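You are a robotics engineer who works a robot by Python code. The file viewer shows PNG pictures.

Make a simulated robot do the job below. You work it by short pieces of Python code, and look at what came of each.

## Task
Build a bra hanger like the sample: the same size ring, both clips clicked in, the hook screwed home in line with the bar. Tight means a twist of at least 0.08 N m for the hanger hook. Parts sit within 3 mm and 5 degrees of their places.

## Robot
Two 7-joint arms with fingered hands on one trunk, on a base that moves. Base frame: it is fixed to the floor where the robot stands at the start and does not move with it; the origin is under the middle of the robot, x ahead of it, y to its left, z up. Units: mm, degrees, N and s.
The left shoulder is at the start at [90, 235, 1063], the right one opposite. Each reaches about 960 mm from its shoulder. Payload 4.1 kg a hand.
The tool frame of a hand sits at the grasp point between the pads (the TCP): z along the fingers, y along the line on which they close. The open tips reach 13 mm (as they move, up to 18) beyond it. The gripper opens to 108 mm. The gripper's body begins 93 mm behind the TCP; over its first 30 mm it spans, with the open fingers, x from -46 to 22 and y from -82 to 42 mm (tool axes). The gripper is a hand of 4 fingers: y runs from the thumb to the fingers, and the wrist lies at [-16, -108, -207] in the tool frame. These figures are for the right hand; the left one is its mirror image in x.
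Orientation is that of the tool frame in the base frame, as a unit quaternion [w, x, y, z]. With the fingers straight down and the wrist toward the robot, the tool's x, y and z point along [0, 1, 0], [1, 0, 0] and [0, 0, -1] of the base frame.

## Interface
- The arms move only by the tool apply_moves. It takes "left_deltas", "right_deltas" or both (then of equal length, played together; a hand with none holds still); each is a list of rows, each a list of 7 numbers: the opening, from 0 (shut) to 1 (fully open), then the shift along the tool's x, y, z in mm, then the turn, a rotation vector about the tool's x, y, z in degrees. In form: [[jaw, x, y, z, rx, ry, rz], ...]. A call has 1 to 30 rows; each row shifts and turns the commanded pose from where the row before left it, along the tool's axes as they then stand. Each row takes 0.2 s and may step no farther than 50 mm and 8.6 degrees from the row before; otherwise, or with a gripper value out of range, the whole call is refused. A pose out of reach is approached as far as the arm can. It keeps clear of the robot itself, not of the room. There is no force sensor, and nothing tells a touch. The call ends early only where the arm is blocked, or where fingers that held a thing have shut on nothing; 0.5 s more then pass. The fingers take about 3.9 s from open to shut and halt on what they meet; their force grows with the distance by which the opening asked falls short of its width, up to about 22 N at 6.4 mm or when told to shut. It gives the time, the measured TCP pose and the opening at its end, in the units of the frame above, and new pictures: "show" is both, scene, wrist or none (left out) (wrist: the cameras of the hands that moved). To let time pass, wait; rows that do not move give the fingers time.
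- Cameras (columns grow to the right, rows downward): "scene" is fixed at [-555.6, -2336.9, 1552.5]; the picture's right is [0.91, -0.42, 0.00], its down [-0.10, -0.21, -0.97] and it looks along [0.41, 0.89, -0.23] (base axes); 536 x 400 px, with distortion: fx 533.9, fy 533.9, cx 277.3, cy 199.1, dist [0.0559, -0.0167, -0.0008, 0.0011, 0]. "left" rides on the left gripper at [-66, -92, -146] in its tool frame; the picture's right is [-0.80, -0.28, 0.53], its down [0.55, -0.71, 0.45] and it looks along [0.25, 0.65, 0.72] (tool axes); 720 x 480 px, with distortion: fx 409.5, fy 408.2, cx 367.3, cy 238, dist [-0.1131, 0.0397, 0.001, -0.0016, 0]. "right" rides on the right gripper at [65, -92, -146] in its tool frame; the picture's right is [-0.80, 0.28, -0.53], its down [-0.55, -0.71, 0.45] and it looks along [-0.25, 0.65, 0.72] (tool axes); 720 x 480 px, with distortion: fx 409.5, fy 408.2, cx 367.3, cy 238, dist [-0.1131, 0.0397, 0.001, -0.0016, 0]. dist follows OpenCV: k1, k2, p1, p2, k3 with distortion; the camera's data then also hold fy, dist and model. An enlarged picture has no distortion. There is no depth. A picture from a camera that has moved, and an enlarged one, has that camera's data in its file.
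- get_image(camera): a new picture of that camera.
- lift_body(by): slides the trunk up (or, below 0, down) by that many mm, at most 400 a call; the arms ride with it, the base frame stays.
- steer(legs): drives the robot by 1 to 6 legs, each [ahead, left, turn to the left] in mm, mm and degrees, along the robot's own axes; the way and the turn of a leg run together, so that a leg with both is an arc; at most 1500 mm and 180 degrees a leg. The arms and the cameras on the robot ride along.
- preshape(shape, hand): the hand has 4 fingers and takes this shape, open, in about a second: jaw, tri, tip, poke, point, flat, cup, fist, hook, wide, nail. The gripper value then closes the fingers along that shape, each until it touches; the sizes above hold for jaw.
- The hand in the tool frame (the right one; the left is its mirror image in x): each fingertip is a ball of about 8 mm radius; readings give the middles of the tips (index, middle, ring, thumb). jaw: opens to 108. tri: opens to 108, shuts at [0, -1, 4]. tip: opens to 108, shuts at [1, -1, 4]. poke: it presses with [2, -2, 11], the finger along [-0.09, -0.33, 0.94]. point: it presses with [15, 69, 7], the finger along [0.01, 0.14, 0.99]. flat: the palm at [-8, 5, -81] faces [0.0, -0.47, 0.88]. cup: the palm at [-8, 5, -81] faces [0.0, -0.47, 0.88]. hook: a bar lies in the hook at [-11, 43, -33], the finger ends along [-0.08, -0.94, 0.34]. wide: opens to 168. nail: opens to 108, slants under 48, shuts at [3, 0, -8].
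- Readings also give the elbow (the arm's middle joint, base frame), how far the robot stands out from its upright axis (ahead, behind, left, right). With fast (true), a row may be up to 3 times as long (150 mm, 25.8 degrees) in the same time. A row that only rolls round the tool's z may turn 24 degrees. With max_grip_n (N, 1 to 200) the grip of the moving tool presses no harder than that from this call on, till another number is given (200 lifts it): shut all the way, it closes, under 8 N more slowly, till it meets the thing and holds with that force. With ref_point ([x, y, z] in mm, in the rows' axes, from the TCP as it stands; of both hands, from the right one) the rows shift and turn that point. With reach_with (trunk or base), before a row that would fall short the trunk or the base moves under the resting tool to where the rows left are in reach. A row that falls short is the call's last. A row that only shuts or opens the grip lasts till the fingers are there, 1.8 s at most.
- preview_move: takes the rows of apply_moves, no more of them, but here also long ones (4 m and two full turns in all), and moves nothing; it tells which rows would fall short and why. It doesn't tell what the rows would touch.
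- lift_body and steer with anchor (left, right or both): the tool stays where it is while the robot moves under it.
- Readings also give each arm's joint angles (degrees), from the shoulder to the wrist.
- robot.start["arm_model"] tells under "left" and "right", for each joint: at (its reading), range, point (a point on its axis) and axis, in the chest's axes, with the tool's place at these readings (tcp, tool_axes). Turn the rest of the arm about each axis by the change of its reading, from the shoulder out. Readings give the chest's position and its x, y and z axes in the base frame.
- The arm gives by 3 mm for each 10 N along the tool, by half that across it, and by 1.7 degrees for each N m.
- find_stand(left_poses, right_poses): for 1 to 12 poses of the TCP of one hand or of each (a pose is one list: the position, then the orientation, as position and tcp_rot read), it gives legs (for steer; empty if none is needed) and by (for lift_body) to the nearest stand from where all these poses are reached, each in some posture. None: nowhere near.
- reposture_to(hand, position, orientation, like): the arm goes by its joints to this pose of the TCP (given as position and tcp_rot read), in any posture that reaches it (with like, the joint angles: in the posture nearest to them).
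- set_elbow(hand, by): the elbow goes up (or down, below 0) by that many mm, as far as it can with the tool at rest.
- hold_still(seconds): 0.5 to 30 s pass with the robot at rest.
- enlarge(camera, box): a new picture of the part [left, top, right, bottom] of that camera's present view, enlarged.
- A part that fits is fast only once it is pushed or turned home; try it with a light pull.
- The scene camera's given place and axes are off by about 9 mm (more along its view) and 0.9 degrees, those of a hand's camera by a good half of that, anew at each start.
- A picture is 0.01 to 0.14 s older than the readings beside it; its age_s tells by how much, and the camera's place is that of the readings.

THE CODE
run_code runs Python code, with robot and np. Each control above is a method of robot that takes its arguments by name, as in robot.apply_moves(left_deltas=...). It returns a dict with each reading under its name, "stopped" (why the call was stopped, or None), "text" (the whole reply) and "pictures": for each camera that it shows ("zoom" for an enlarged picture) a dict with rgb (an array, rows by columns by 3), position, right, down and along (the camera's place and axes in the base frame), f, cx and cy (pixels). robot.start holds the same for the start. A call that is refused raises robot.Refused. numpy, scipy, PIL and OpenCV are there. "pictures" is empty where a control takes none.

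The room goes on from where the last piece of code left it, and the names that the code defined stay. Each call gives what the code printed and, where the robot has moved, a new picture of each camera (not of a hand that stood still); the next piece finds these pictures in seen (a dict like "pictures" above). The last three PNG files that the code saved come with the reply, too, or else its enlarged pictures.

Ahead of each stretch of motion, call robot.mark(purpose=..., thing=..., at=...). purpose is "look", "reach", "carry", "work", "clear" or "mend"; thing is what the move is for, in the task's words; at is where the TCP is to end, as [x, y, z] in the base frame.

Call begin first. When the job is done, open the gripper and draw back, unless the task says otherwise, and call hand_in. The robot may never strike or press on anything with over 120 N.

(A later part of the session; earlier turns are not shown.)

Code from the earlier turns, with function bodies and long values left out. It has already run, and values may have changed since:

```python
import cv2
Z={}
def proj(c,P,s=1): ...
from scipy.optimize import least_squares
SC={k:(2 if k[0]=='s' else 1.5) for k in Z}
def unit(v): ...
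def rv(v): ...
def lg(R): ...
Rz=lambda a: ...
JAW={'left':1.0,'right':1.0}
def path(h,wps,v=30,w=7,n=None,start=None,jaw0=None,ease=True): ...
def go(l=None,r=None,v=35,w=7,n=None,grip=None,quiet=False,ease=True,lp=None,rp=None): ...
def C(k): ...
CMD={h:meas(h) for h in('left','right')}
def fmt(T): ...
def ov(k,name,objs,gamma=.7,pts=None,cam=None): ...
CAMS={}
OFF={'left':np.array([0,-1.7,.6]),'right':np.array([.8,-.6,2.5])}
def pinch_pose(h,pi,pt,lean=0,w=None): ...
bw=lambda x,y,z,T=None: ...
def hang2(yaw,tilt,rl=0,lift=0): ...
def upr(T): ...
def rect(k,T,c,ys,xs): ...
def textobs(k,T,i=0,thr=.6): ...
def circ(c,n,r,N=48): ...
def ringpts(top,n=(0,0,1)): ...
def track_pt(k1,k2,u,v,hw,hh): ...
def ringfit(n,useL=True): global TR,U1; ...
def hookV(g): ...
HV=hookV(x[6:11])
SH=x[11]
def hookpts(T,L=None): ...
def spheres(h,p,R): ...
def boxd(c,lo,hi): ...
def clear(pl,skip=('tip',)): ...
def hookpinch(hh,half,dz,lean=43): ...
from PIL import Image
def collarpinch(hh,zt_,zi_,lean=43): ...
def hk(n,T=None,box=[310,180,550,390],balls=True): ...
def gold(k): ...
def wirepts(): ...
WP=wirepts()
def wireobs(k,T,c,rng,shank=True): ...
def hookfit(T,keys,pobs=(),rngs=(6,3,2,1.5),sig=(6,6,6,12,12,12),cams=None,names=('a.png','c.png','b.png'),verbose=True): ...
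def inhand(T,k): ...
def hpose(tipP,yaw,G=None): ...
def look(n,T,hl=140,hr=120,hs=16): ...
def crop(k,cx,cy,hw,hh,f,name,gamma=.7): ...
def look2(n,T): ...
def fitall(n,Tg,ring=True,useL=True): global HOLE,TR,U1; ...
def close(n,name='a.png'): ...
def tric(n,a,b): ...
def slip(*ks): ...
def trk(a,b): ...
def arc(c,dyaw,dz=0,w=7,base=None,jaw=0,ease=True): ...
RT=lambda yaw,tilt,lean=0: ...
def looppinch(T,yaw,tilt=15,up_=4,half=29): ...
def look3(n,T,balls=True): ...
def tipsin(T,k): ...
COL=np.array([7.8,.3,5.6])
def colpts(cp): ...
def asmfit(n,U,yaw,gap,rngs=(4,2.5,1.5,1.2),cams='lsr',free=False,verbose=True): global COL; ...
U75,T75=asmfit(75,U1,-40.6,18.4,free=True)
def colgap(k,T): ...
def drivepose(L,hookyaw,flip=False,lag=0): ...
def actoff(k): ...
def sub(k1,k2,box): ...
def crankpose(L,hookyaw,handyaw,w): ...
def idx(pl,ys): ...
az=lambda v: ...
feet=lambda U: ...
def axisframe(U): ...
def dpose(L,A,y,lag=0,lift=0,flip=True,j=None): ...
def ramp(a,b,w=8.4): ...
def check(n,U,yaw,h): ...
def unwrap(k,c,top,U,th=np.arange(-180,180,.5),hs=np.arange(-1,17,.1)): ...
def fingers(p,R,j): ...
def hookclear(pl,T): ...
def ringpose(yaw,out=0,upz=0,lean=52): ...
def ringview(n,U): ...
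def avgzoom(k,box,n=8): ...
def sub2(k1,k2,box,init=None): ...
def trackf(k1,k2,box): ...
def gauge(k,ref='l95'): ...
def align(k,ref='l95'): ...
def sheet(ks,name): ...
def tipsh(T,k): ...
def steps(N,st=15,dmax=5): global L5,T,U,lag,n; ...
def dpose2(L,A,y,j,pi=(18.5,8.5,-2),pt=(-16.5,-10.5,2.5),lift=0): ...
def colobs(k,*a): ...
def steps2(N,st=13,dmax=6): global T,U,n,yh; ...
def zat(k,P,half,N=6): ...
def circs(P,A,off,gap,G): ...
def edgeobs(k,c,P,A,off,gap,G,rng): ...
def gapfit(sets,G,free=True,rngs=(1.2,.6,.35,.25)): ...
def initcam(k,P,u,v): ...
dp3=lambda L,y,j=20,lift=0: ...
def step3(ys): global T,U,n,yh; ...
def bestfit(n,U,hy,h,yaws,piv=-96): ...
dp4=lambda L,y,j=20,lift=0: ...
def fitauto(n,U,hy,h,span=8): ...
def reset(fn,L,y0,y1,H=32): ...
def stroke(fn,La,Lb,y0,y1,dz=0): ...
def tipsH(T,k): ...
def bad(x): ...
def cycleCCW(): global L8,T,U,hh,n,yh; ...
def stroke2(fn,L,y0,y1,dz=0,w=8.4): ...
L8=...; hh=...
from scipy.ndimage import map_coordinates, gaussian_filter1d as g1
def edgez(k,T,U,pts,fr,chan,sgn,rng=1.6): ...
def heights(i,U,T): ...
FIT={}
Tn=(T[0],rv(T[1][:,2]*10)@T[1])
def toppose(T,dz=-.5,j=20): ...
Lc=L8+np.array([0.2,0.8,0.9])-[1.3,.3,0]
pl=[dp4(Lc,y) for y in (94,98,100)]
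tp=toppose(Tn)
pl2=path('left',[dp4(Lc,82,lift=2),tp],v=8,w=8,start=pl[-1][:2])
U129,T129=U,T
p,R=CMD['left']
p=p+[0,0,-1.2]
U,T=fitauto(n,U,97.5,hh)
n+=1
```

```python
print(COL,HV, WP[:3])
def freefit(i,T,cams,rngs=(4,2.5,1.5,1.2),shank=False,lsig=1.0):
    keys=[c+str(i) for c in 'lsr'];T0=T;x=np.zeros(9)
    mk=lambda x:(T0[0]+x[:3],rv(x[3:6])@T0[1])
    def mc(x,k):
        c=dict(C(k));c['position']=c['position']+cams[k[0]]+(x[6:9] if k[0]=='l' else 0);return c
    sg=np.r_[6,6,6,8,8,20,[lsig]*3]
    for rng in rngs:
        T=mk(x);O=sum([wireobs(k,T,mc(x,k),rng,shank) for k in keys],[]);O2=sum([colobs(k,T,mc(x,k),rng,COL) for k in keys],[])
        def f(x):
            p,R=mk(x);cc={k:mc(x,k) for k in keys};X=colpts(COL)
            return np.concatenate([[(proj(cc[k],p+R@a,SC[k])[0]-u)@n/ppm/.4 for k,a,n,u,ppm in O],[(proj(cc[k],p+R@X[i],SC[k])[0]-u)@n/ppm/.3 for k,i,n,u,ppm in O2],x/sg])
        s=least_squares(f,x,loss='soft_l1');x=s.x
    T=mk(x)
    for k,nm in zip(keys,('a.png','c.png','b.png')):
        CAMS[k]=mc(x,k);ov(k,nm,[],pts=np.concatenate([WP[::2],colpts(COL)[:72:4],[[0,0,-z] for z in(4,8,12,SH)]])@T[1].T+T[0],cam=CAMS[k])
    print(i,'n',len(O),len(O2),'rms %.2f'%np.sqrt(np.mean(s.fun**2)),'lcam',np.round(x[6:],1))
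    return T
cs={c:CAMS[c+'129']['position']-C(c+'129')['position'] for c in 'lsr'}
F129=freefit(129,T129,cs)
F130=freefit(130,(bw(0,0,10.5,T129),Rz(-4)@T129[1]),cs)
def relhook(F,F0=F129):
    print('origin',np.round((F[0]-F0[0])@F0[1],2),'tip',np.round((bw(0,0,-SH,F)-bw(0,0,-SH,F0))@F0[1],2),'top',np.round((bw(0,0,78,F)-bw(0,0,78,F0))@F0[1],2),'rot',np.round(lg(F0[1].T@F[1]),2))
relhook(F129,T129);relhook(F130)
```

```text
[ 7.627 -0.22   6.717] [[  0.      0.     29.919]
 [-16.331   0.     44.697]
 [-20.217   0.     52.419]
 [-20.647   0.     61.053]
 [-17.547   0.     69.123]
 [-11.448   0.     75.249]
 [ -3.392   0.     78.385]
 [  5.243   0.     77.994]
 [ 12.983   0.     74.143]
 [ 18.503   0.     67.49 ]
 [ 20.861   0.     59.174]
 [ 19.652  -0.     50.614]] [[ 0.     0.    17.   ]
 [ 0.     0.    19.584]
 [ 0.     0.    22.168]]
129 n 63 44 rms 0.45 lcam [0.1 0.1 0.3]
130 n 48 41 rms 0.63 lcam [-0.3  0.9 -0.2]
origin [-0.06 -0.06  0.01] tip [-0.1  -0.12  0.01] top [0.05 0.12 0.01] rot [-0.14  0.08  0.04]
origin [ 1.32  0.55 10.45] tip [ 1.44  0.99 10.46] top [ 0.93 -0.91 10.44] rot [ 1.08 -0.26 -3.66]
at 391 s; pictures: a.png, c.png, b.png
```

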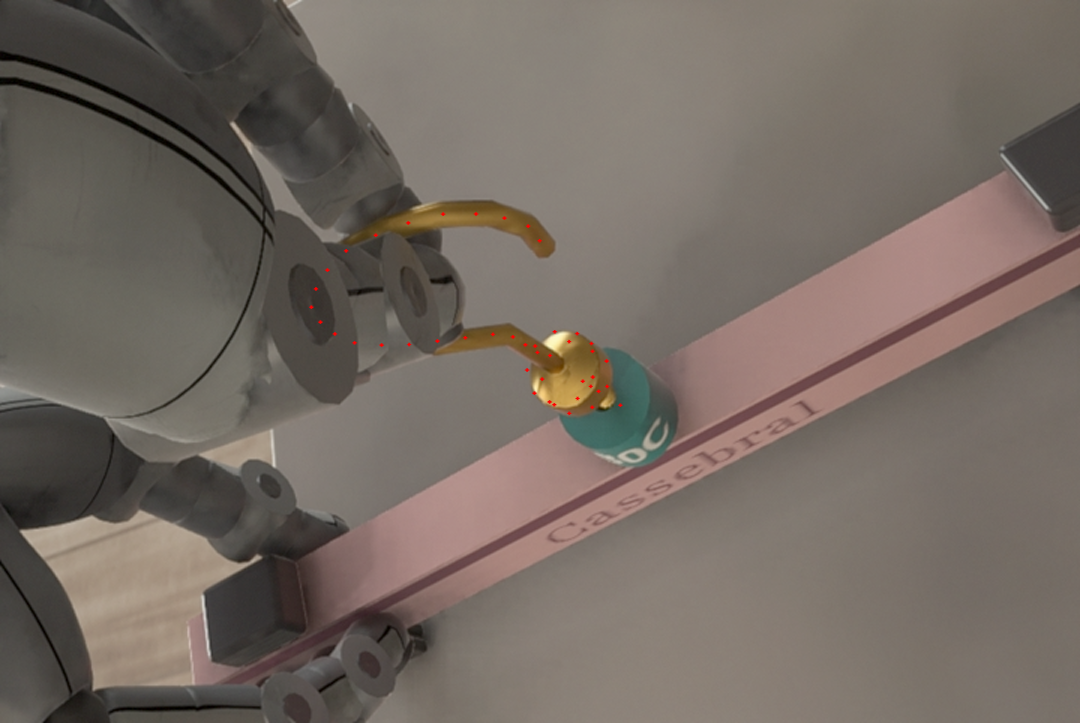

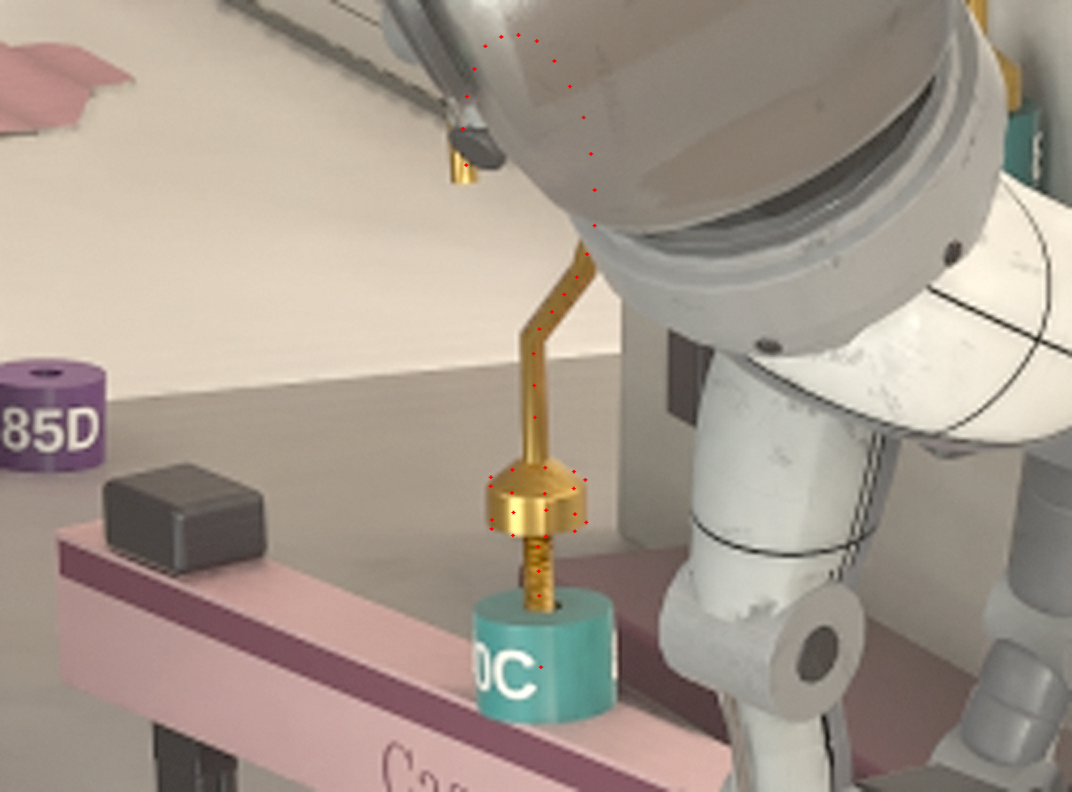

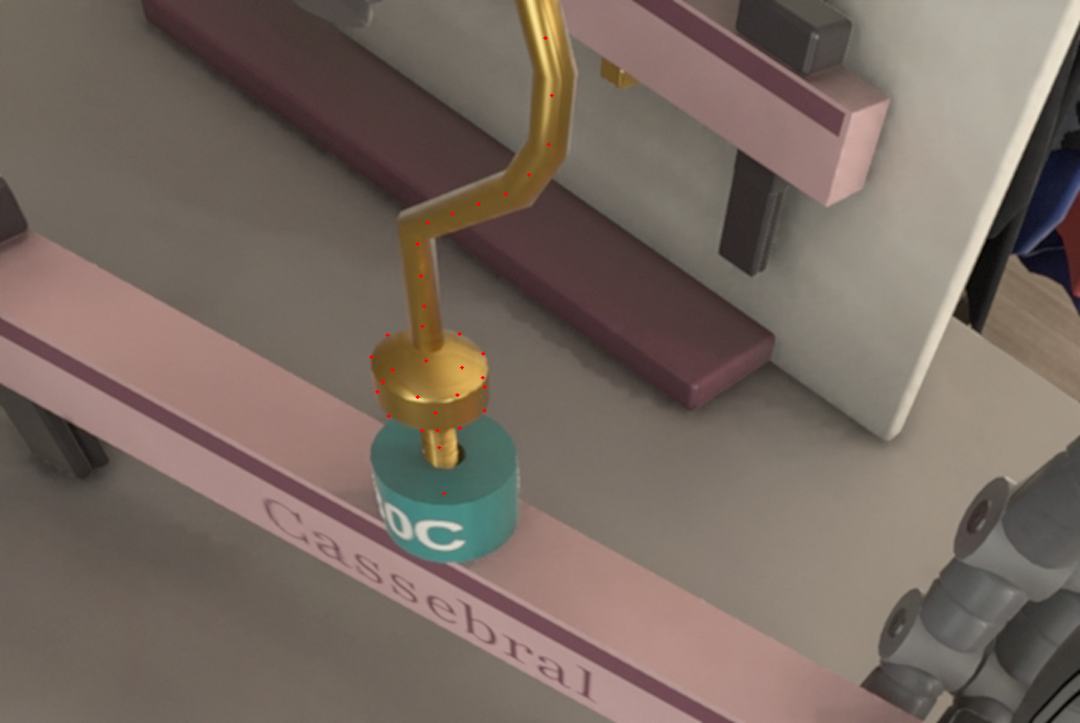

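```python
def nudge(F,d,dyaw,N=3):
    p,R=CMD['left'];c=bw(0,0,72,F);z=F129[1][:,2];dw=F129[1]@np.array(d,float)
    return [(c+rv(z*dyaw*t)@(p-c)+dw*t,rv(z*dyaw*t)@R,JAW['left']) for t in np.arange(1,N+1)/N]
def obsfree(Fg):
    global n
    look3(n,T129);F=freefit(n,Fg,cs);relhook(F);n+=1;return F
robot.mark(purpose='mend',thing='hanger hook: set it on its thread in line with the bar',at=(CMD['left'][0]+[0,0,-11]).tolist())
x=go(lp=nudge(F130,[-1.7,-1.3,-3.5],3.7))
F=obsfree((F130[0]+F129[1]@[-.8,-.6,-3.5],Rz(3)@F130[1]))
```

```text
t 392.3 left pos [549.8 -64.4 960.7] err [-0.279  0.511  0.2  ] rot err [0.02, -0.23, -0.34] w 0.0 
  q [103.9, 22.8, -105.7, 60.5, -27.4, 91.5, 55.7] elbow [466.6, 213.7, 1228.0] chest [5.4, -2.0, 1119.3] 
  tips [[-2.4, 4.5, 3.5], [9.3, -2.6, -62.7], [27.2, -4.9, -70.6], [-1.7, -6.1, 2.9]]
131 n 48 39 rms 0.54 lcam [0.2 0.  0.4]
origin [1.24 0.02 7.45] tip [1.78 0.55 7.46] top [-0.52 -1.71  7.41] rot [ 1.26 -1.31  0.87]
at 392 s; pictures: scene, left, a.png, c.png, b.png
```

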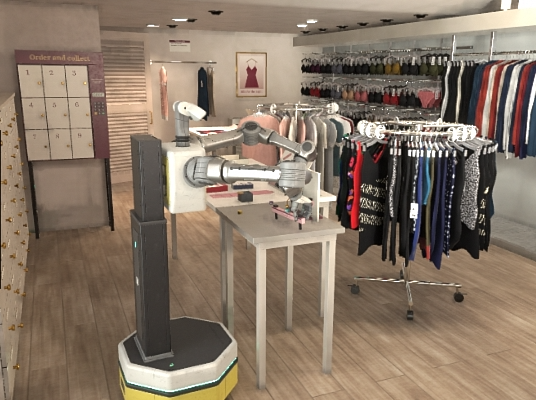

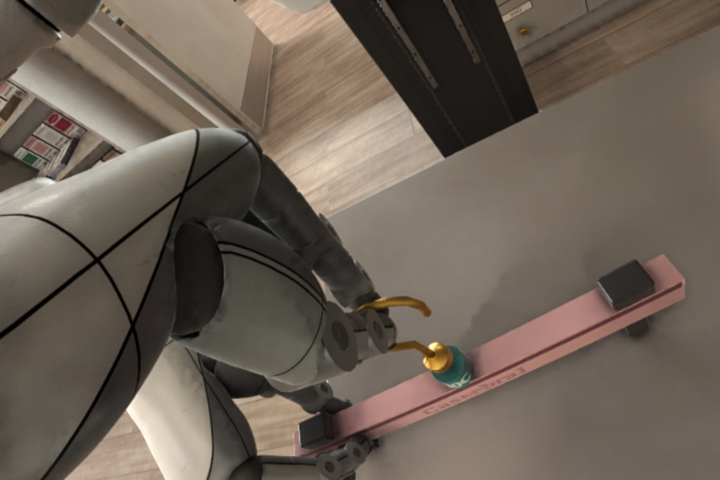

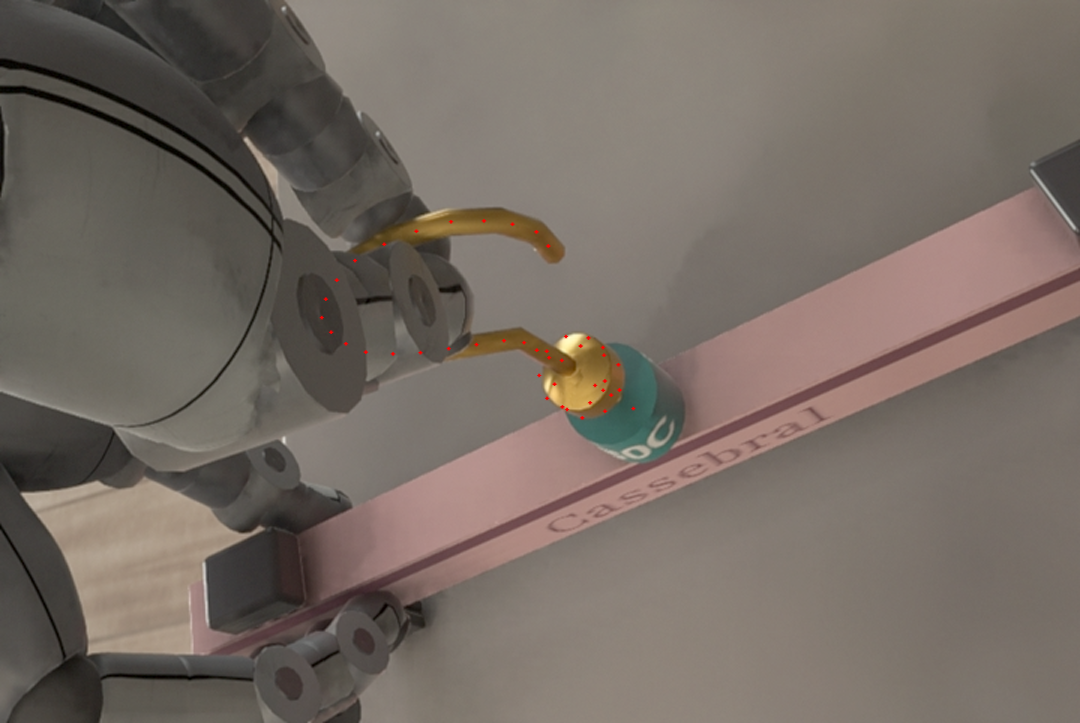

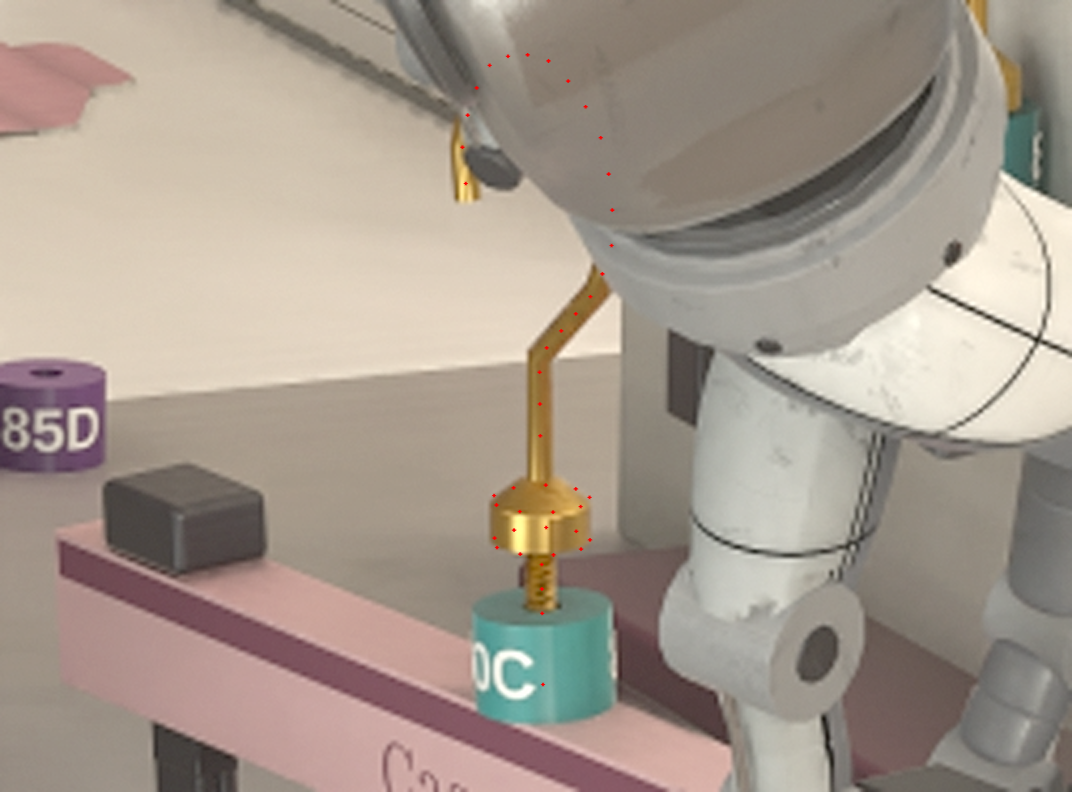

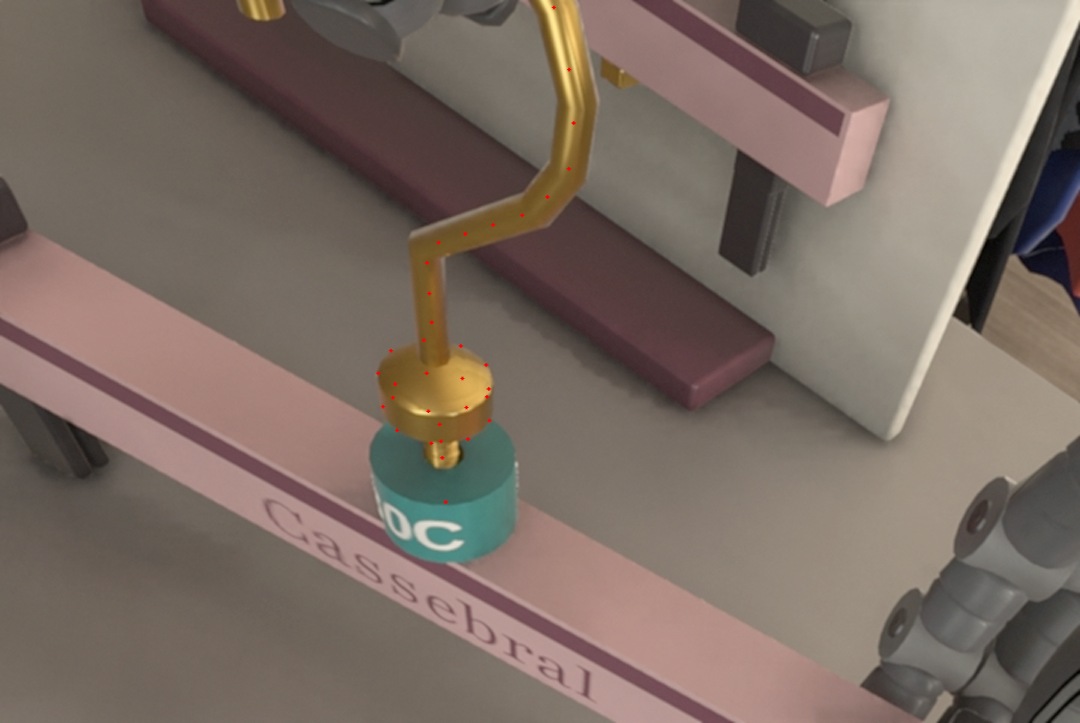

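```python
print([k for k in Z if k[1:].isdigit() and 55<=int(k[1:])<=75])
def rectop(k,U,X,c=None,half=16,s=12):
    c=c or CAMS.get(k) or C(k);g=np.arange(-half,half,1/s);Y,Zz=np.meshgrid(g,g)
    W=np.stack([np.full_like(Y,X),Y,Zz],-1).reshape(-1,3)@U[1].T+U[0];u=proj(c,W,1).reshape(*Y.shape,2).astype(np.float32)
    return cv2.remap(Z[k]['rgb'],u[...,0],u[...,1],cv2.INTER_CUBIC)
ks=[k for k in Z if k[1:].isdigit() and 58<=int(k[1:])<=72 and k[0] in 'rl']
th=[cv2.putText(cv2.resize(Z[k]['rgb'],(360,240)),k,(5,20),0,.7,(255,255,0),2) for k in ks][:24]
th+= [th[0]*0]*(-len(th)%4)
Image.fromarray(np.vstack([np.hstack(th[i:i+4]) for i in range(0,len(th),4)])).save('a.png')
```

```text
['l55', 's55', 'l56', 's56', 'l57', 'l58', 's58', 'l60', 's60', 'l61', 's61', 'l62', 's62', 'l63', 's63', 'l64', 's64', 'l65', 'r65', 's65', 'r66', 'l66', 'l67', 'r67', 's67', 'l68', 'r68', 's68', 'l69', 'r69', 's69', 'l70', 'r70', 's70', 'l71', 'r71', 's71', 'l72', 'r72', 's72', 'l73', 'r73', 's73', 'l74', 'r74', 's74', 'l75', 'r75', 's75']
at 392 s; pictures: a.png
```

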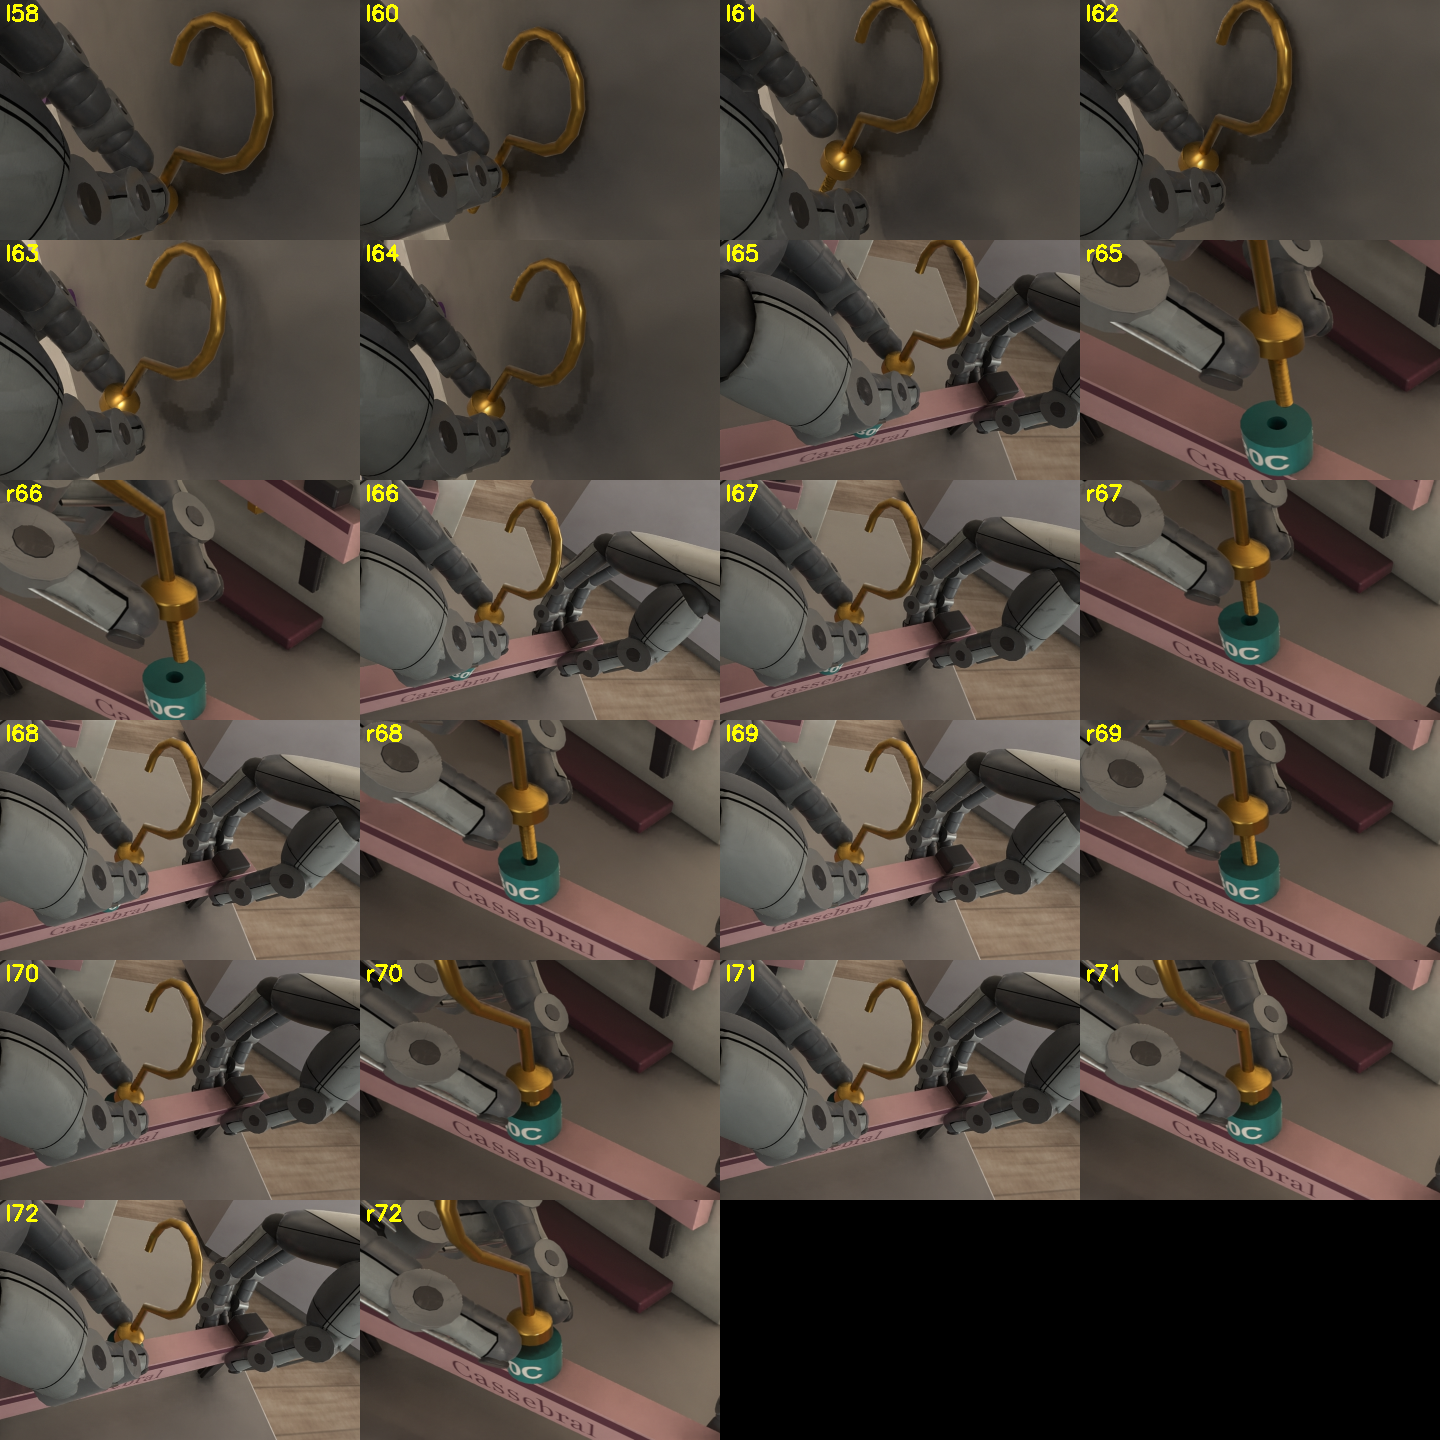

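```python
ks=[k for k in Z if k[1:].isdigit() and 38<=int(k[1:])<=54 and k[0] in 'rl']
th=[cv2.putText(cv2.resize(Z[k]['rgb'],(360,240)),k,(5,20),0,.7,(255,255,0),2) for k in ks][-20:]
th+= [th[0]*0]*(-len(th)%4)
Image.fromarray(np.vstack([np.hstack(th[i:i+4]) for i in range(0,len(th),4)])).save('a.png')
def deco(im):
    im=(255*(im/255.)**.7).astype(np.uint8);cv2.circle(im,(192,192),int(10.8*12),(255,0,0),1,cv2.LINE_AA);cv2.circle(im,(192,192),3,(255,0,0),-1);return im
Image.fromarray(np.vstack([np.hstack([deco(rectop(c+str(i),U129,12.8+15.7)) for i in(129,130,131)]) for c in 'rl'])).save('b.png')
for i in (69,70,71,72,73,74,75):
    Ti=globals()['T%d'%i];print(i,np.round(bw(0,0,-SH,Ti),1),np.round(Ti[1][:,2],3),'%.1f'%az(Ti[1][:,0]))
print(bw(12.8,0,0,U75),az(U75[1][:,1]))
```

```text
69 [549.2 -62.2 878.4] [-0.002 -0.007  1.   ] 5.0
70 [548.9 -64.1 866.3] [-0.004 -0.013  1.   ] 4.8
71 [549.8 -63.2 864.5] [-0.007 -0.007  1.   ] 4.7
72 [550.2 -63.1 862.5] [-0.009 -0.006  1.   ] 4.9
73 [550.  -63.  861.3] [ 0.001 -0.002  1.   ] 4.8
74 [550.5 -62.3 861. ] [0.013 0.003 1.   ] -40.6
75 [550.8 -61.8 861. ] [0.009 0.007 1.   ] -40.3
[550.841 -61.759 865.919] 100.7752239373595
at 392 s; pictures: a.png, b.png
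```

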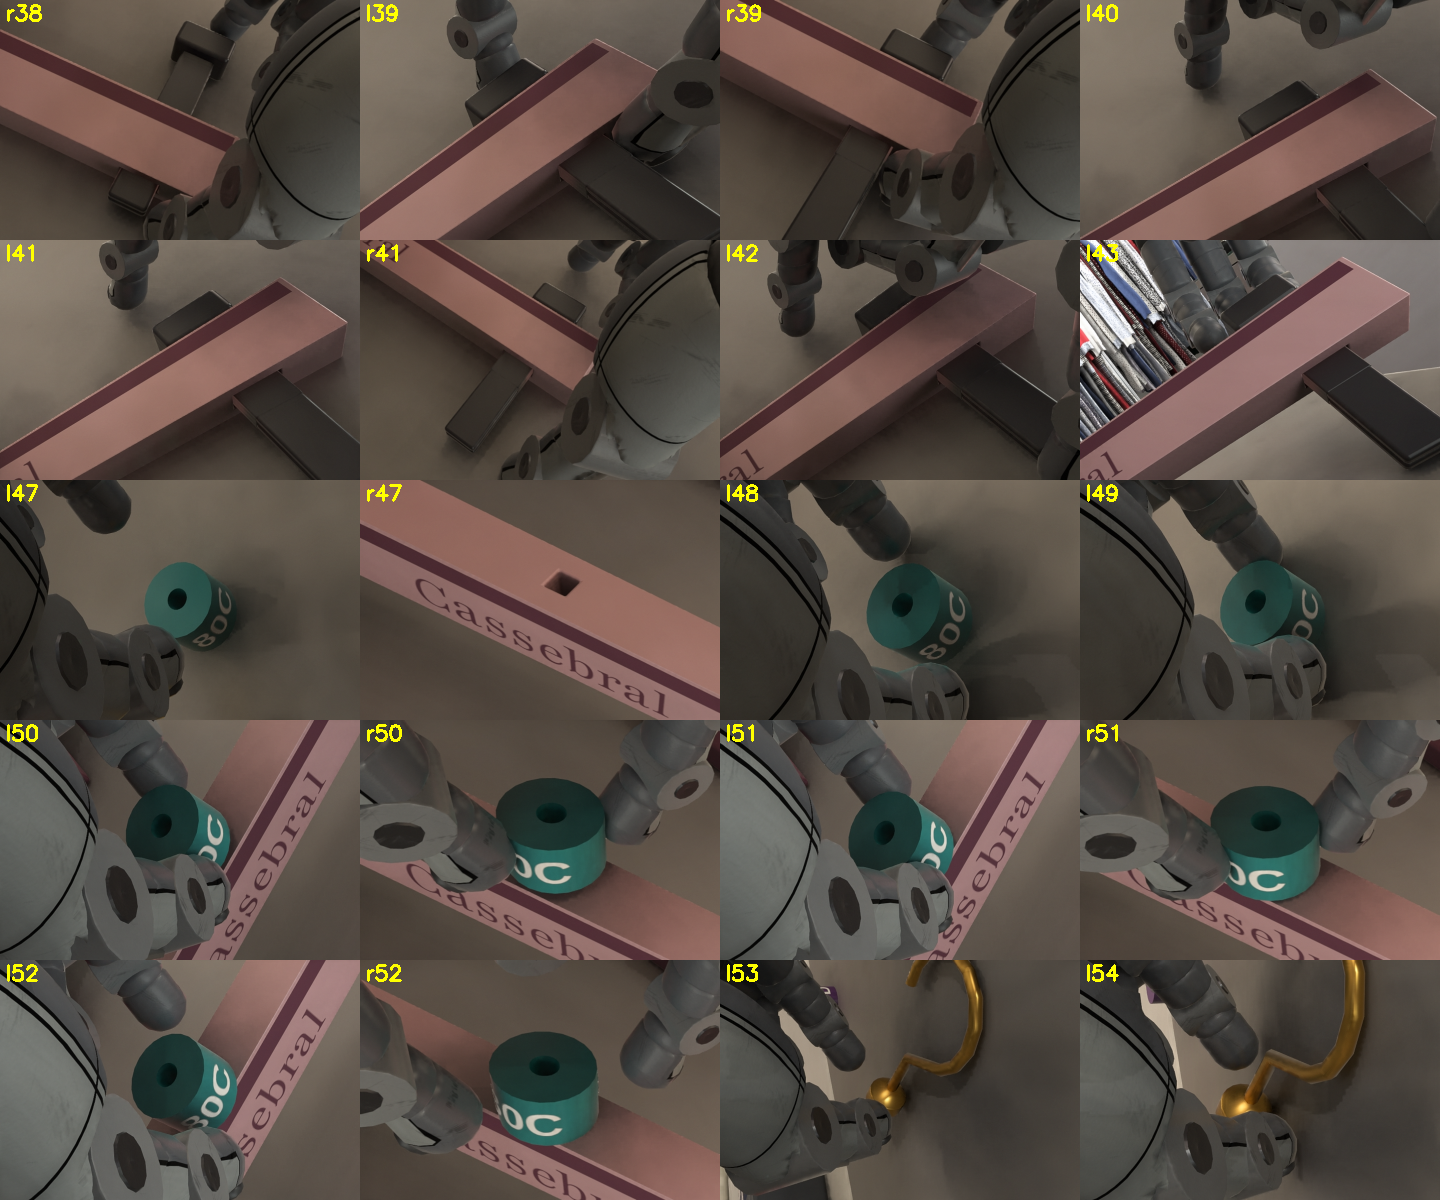

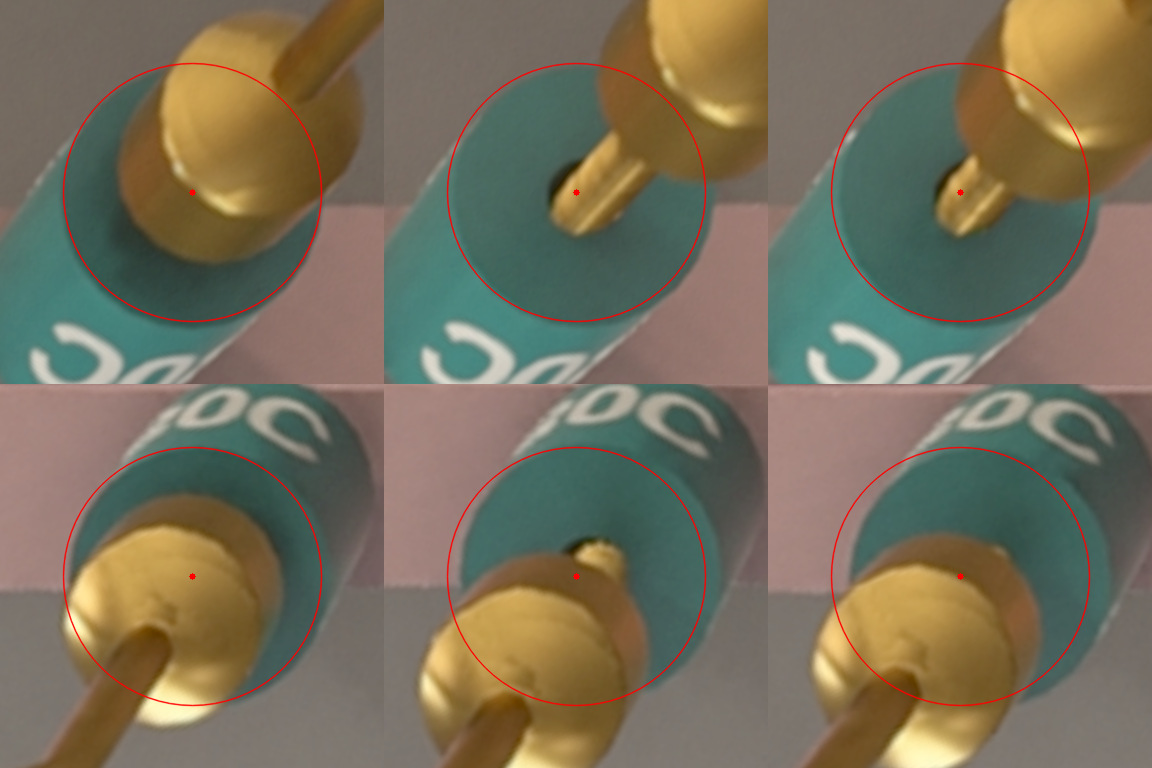

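```python
F131=F
p,R=CMD['left'];A=F129[1]
x=go(lp=[(p+A@d,R,0) for d in np.array([[1.6,1.4,-.6],[2.4,2.0,-1.8],[2.4,2.0,-3.2],[2.4,2.0,-4.7]])])
F=obsfree((F131[0]+A@[-.4,0,-3.8],F129[1]))
```

```text
t 393.6 left pos [547.4 -61.8 954. ] err [-0.665  0.975 -1.681] rot err [0.02, -0.23, -0.34] w 0.0 
  q [103.5, 23.2, -105.8, 61.6, -27.8, 90.6, 55.8] elbow [469.1, 216.9, 1222.7] chest [5.4, -1.9, 1119.3] 
  tips [[-2.4, 4.5, 3.5], [9.3, -2.6, -62.7], [27.2, -4.9, -70.6], [-1.7, -6.1, 2.9]]
132 n 51 44 rms 0.58 lcam [-0.8  0.8  0.1]
origin [0.66 0.1  1.56] tip [ 1.72 -0.13  1.58] top [-2.82  0.88  1.48] rot [-0.55 -2.56 -0.79]
at 394 s; pictures: scene, left, a.png, c.png, b.png
```

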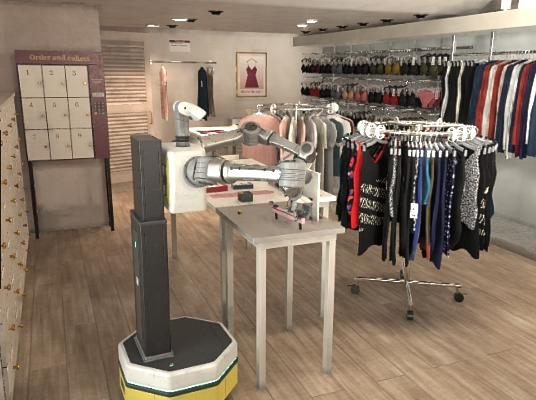

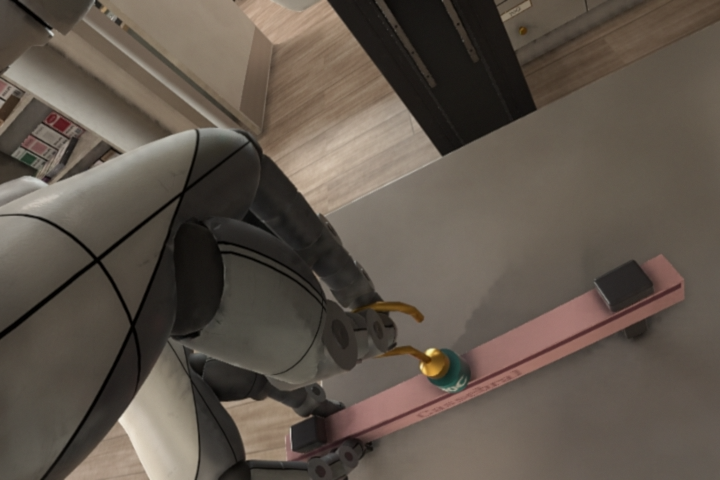

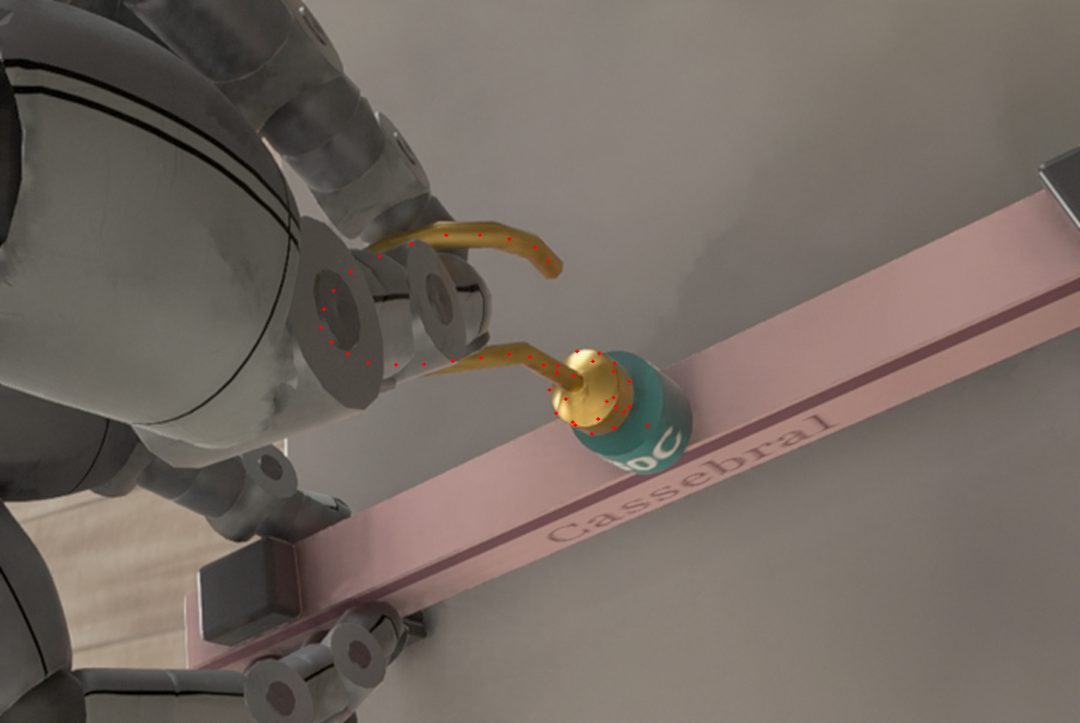

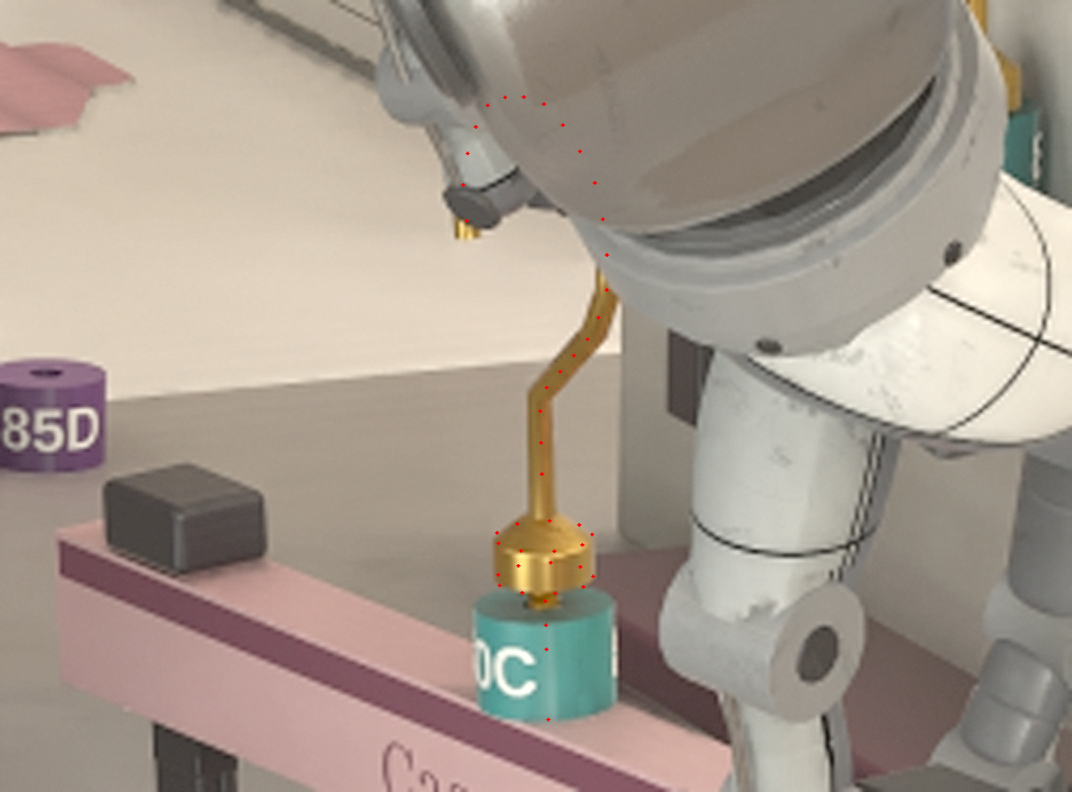

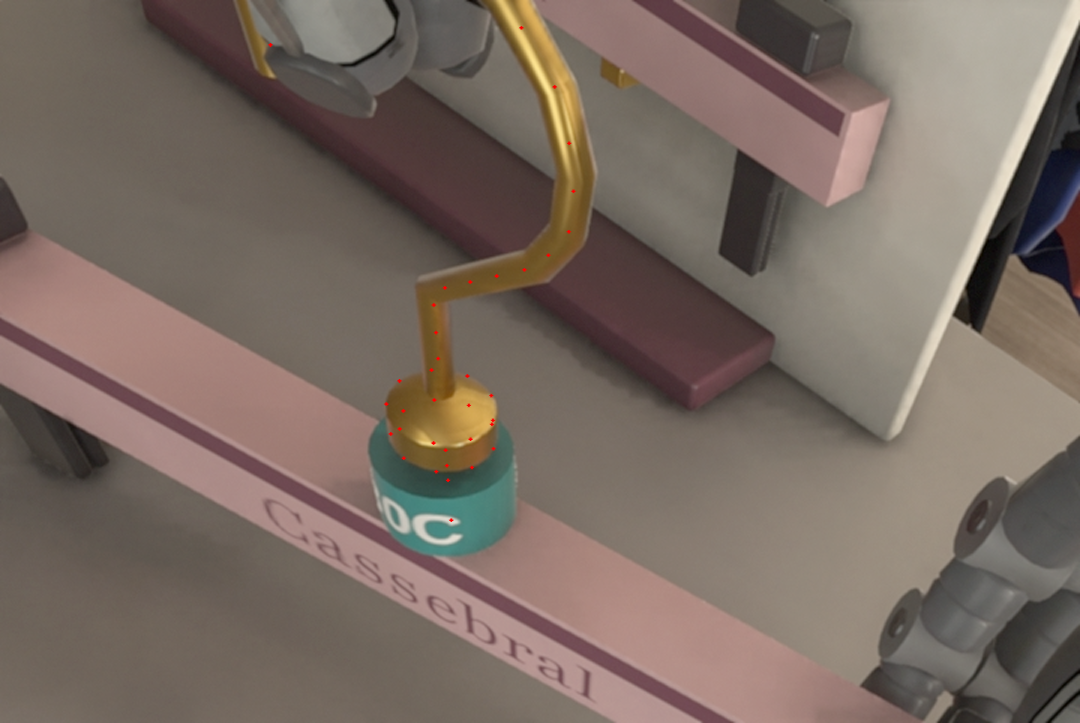

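```python
def rectback(k,c,U,Zf=-8.8,s=8):
    Y,X=np.meshgrid(np.arange(-45,45,1/s),np.arange(-14,7,1/s));W=np.stack([X,Y,np.full_like(Y,Zf)],-1).reshape(-1,3)@U[1].T+U[0];u=proj(c,W,1).reshape(*Y.shape,2).astype(np.float32)
    g=cv2.remap(Z[k]['rgb'].astype(np.float32).mean(2),u[...,0],u[...,1],cv2.INTER_CUBIC);return g-cv2.GaussianBlur(g,(0,0),12)
def anchor(k):
    c=dict(C(k));c['position']=c['position']+cs['l'];c0=dict(C('l129'));c0['position']=c0['position']+cs['l']
    a=rectback('l129',c0,U129);b=rectback(k,c,U129);m=cv2.matchTemplate(b,a[28:-28,40:-40],cv2.TM_CCOEFF_NORMED);_,v,_,l=cv2.minMaxLoc(m)
    d=U129[1]@[(l[1]-28)/8,(l[0]-40)/8,0];w=unit(U129[0]-c['position']);d=d-w*(d@w);return cs['l']-d,v
def ringfit(i,x0=(0,0)):
    x=np.array(x0,float);th=np.radians(np.arange(0,360,6))
    for it in range(3):
        O=[]
        for c in 'lr':
            k=c+str(i);im=Z[k]['rgb'].astype(float);M=(im[...,1]-im[...,0])/(im.sum(2)+20);G=gold(k) ;cam=CAMS[k];v=(cam['position']-F129[0])@F129[1]
            for t in th:
                e=np.array([np.cos(t),np.sin(t),0]);z=-18.63+(0 if e@v>0 else 15.7);rs=np.arange(-2,2.01,.1)
                W=(np.r_[x,z]+(10.8+rs)[:,None]*e)@F129[1].T+F129[0];u=proj(cam,W,1);P=map_coordinates(M,[u[:,1],u[:,0]],order=1);u2=proj(cam,W,SC[k])
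                if map_coordinates(G.astype(float),[u2[:,1],u2[:,0]],order=1).max()>.1 or P[:5].min()<.06 or P[-5:].max()>.02: continue
                r=np.interp(-(P[:5].mean()+P[-5:].mean())/2,np.maximum.accumulate(-P),rs);O.append((e[0],e[1],c=='l',c=='r',r))
        O=np.array(O,float);s=least_squares(lambda q:O[:,:4]@q-O[:,4],np.zeros(4),loss='soft_l1',f_scale=.15);x=x+s.x[:2]
    return np.round(x,2),len(O),round(float(np.std(s.fun)),2)
F132=F;FF={129:F129,130:F130,131:F131,132:F132}
for i in FF:
    cl,v=anchor('l%d'%i);FF[i]=freefit(i,FF[i],dict(cs,l=cl),lsig=.15)
    if i==129: F129=FF[i]
    print(np.round(cl,2),round(v,2));relhook(FF[i],F129);tipsin(FF[i],'l%d'%i);print('ring',ringfit(i))
```

```text
129 n 63 44 rms 0.45 lcam [-0.  0.  0.]
[-0.75 -0.11  1.18] 1.0
origin [0. 0. 0.] tip [0. 0. 0.] top [0. 0. 0.] rot [0. 0. 0.]
tips in hook frame [[0.1, 16.9, 80.4], [-0.1, -17.9, 78.0]]
ring (array([0.02, 0.67]), 44, 0.29)
130 n 48 41 rms 0.62 lcam [ 0.1 -0.  -0. ]
[-1.41  0.86  1.1 ] 0.96
origin [ 1.33  0.55 10.46] tip [ 1.46  0.89 10.47] top [ 0.89 -0.58 10.46] rot [ 0.84 -0.3  -3.15]
tips in hook frame [[2.4, 6.3, 67.1], [2.3, -4.4, 67.0]]
ring (array([0.72, 0.48]), 55, 0.24)
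131 n 49 39 rms 0.62 lcam [-0.  0. -0.]
[-0.64 -0.42  1.25] 0.99
origin [1.22 0.04 7.5 ] tip [1.79 0.55 7.51] top [-0.66 -1.66  7.46] rot [ 1.24 -1.39  0.53]
tips in hook frame [[0.0, 5.7, 66.9], [-0.1, -4.9, 66.9]]
ring (array([0.87, 0.59]), 51, 0.27)
132 n 51 44 rms 0.57 lcam [ 0. -0.  0.]
[-1.74  0.9   1.14] 0.91
origin [0.69 0.1  1.55] tip [ 1.75 -0.16  1.58] top [-2.8   0.98  1.47] rot [-0.63 -2.57 -0.49]
tips in hook frame [[6.1, 6.8, 66.2], [6.2, -3.8, 65.9]]
ring (array([ 1.74, -0.18]), 42, 0.28)
at 394 s; pictures: a.png, c.png, b.png
```

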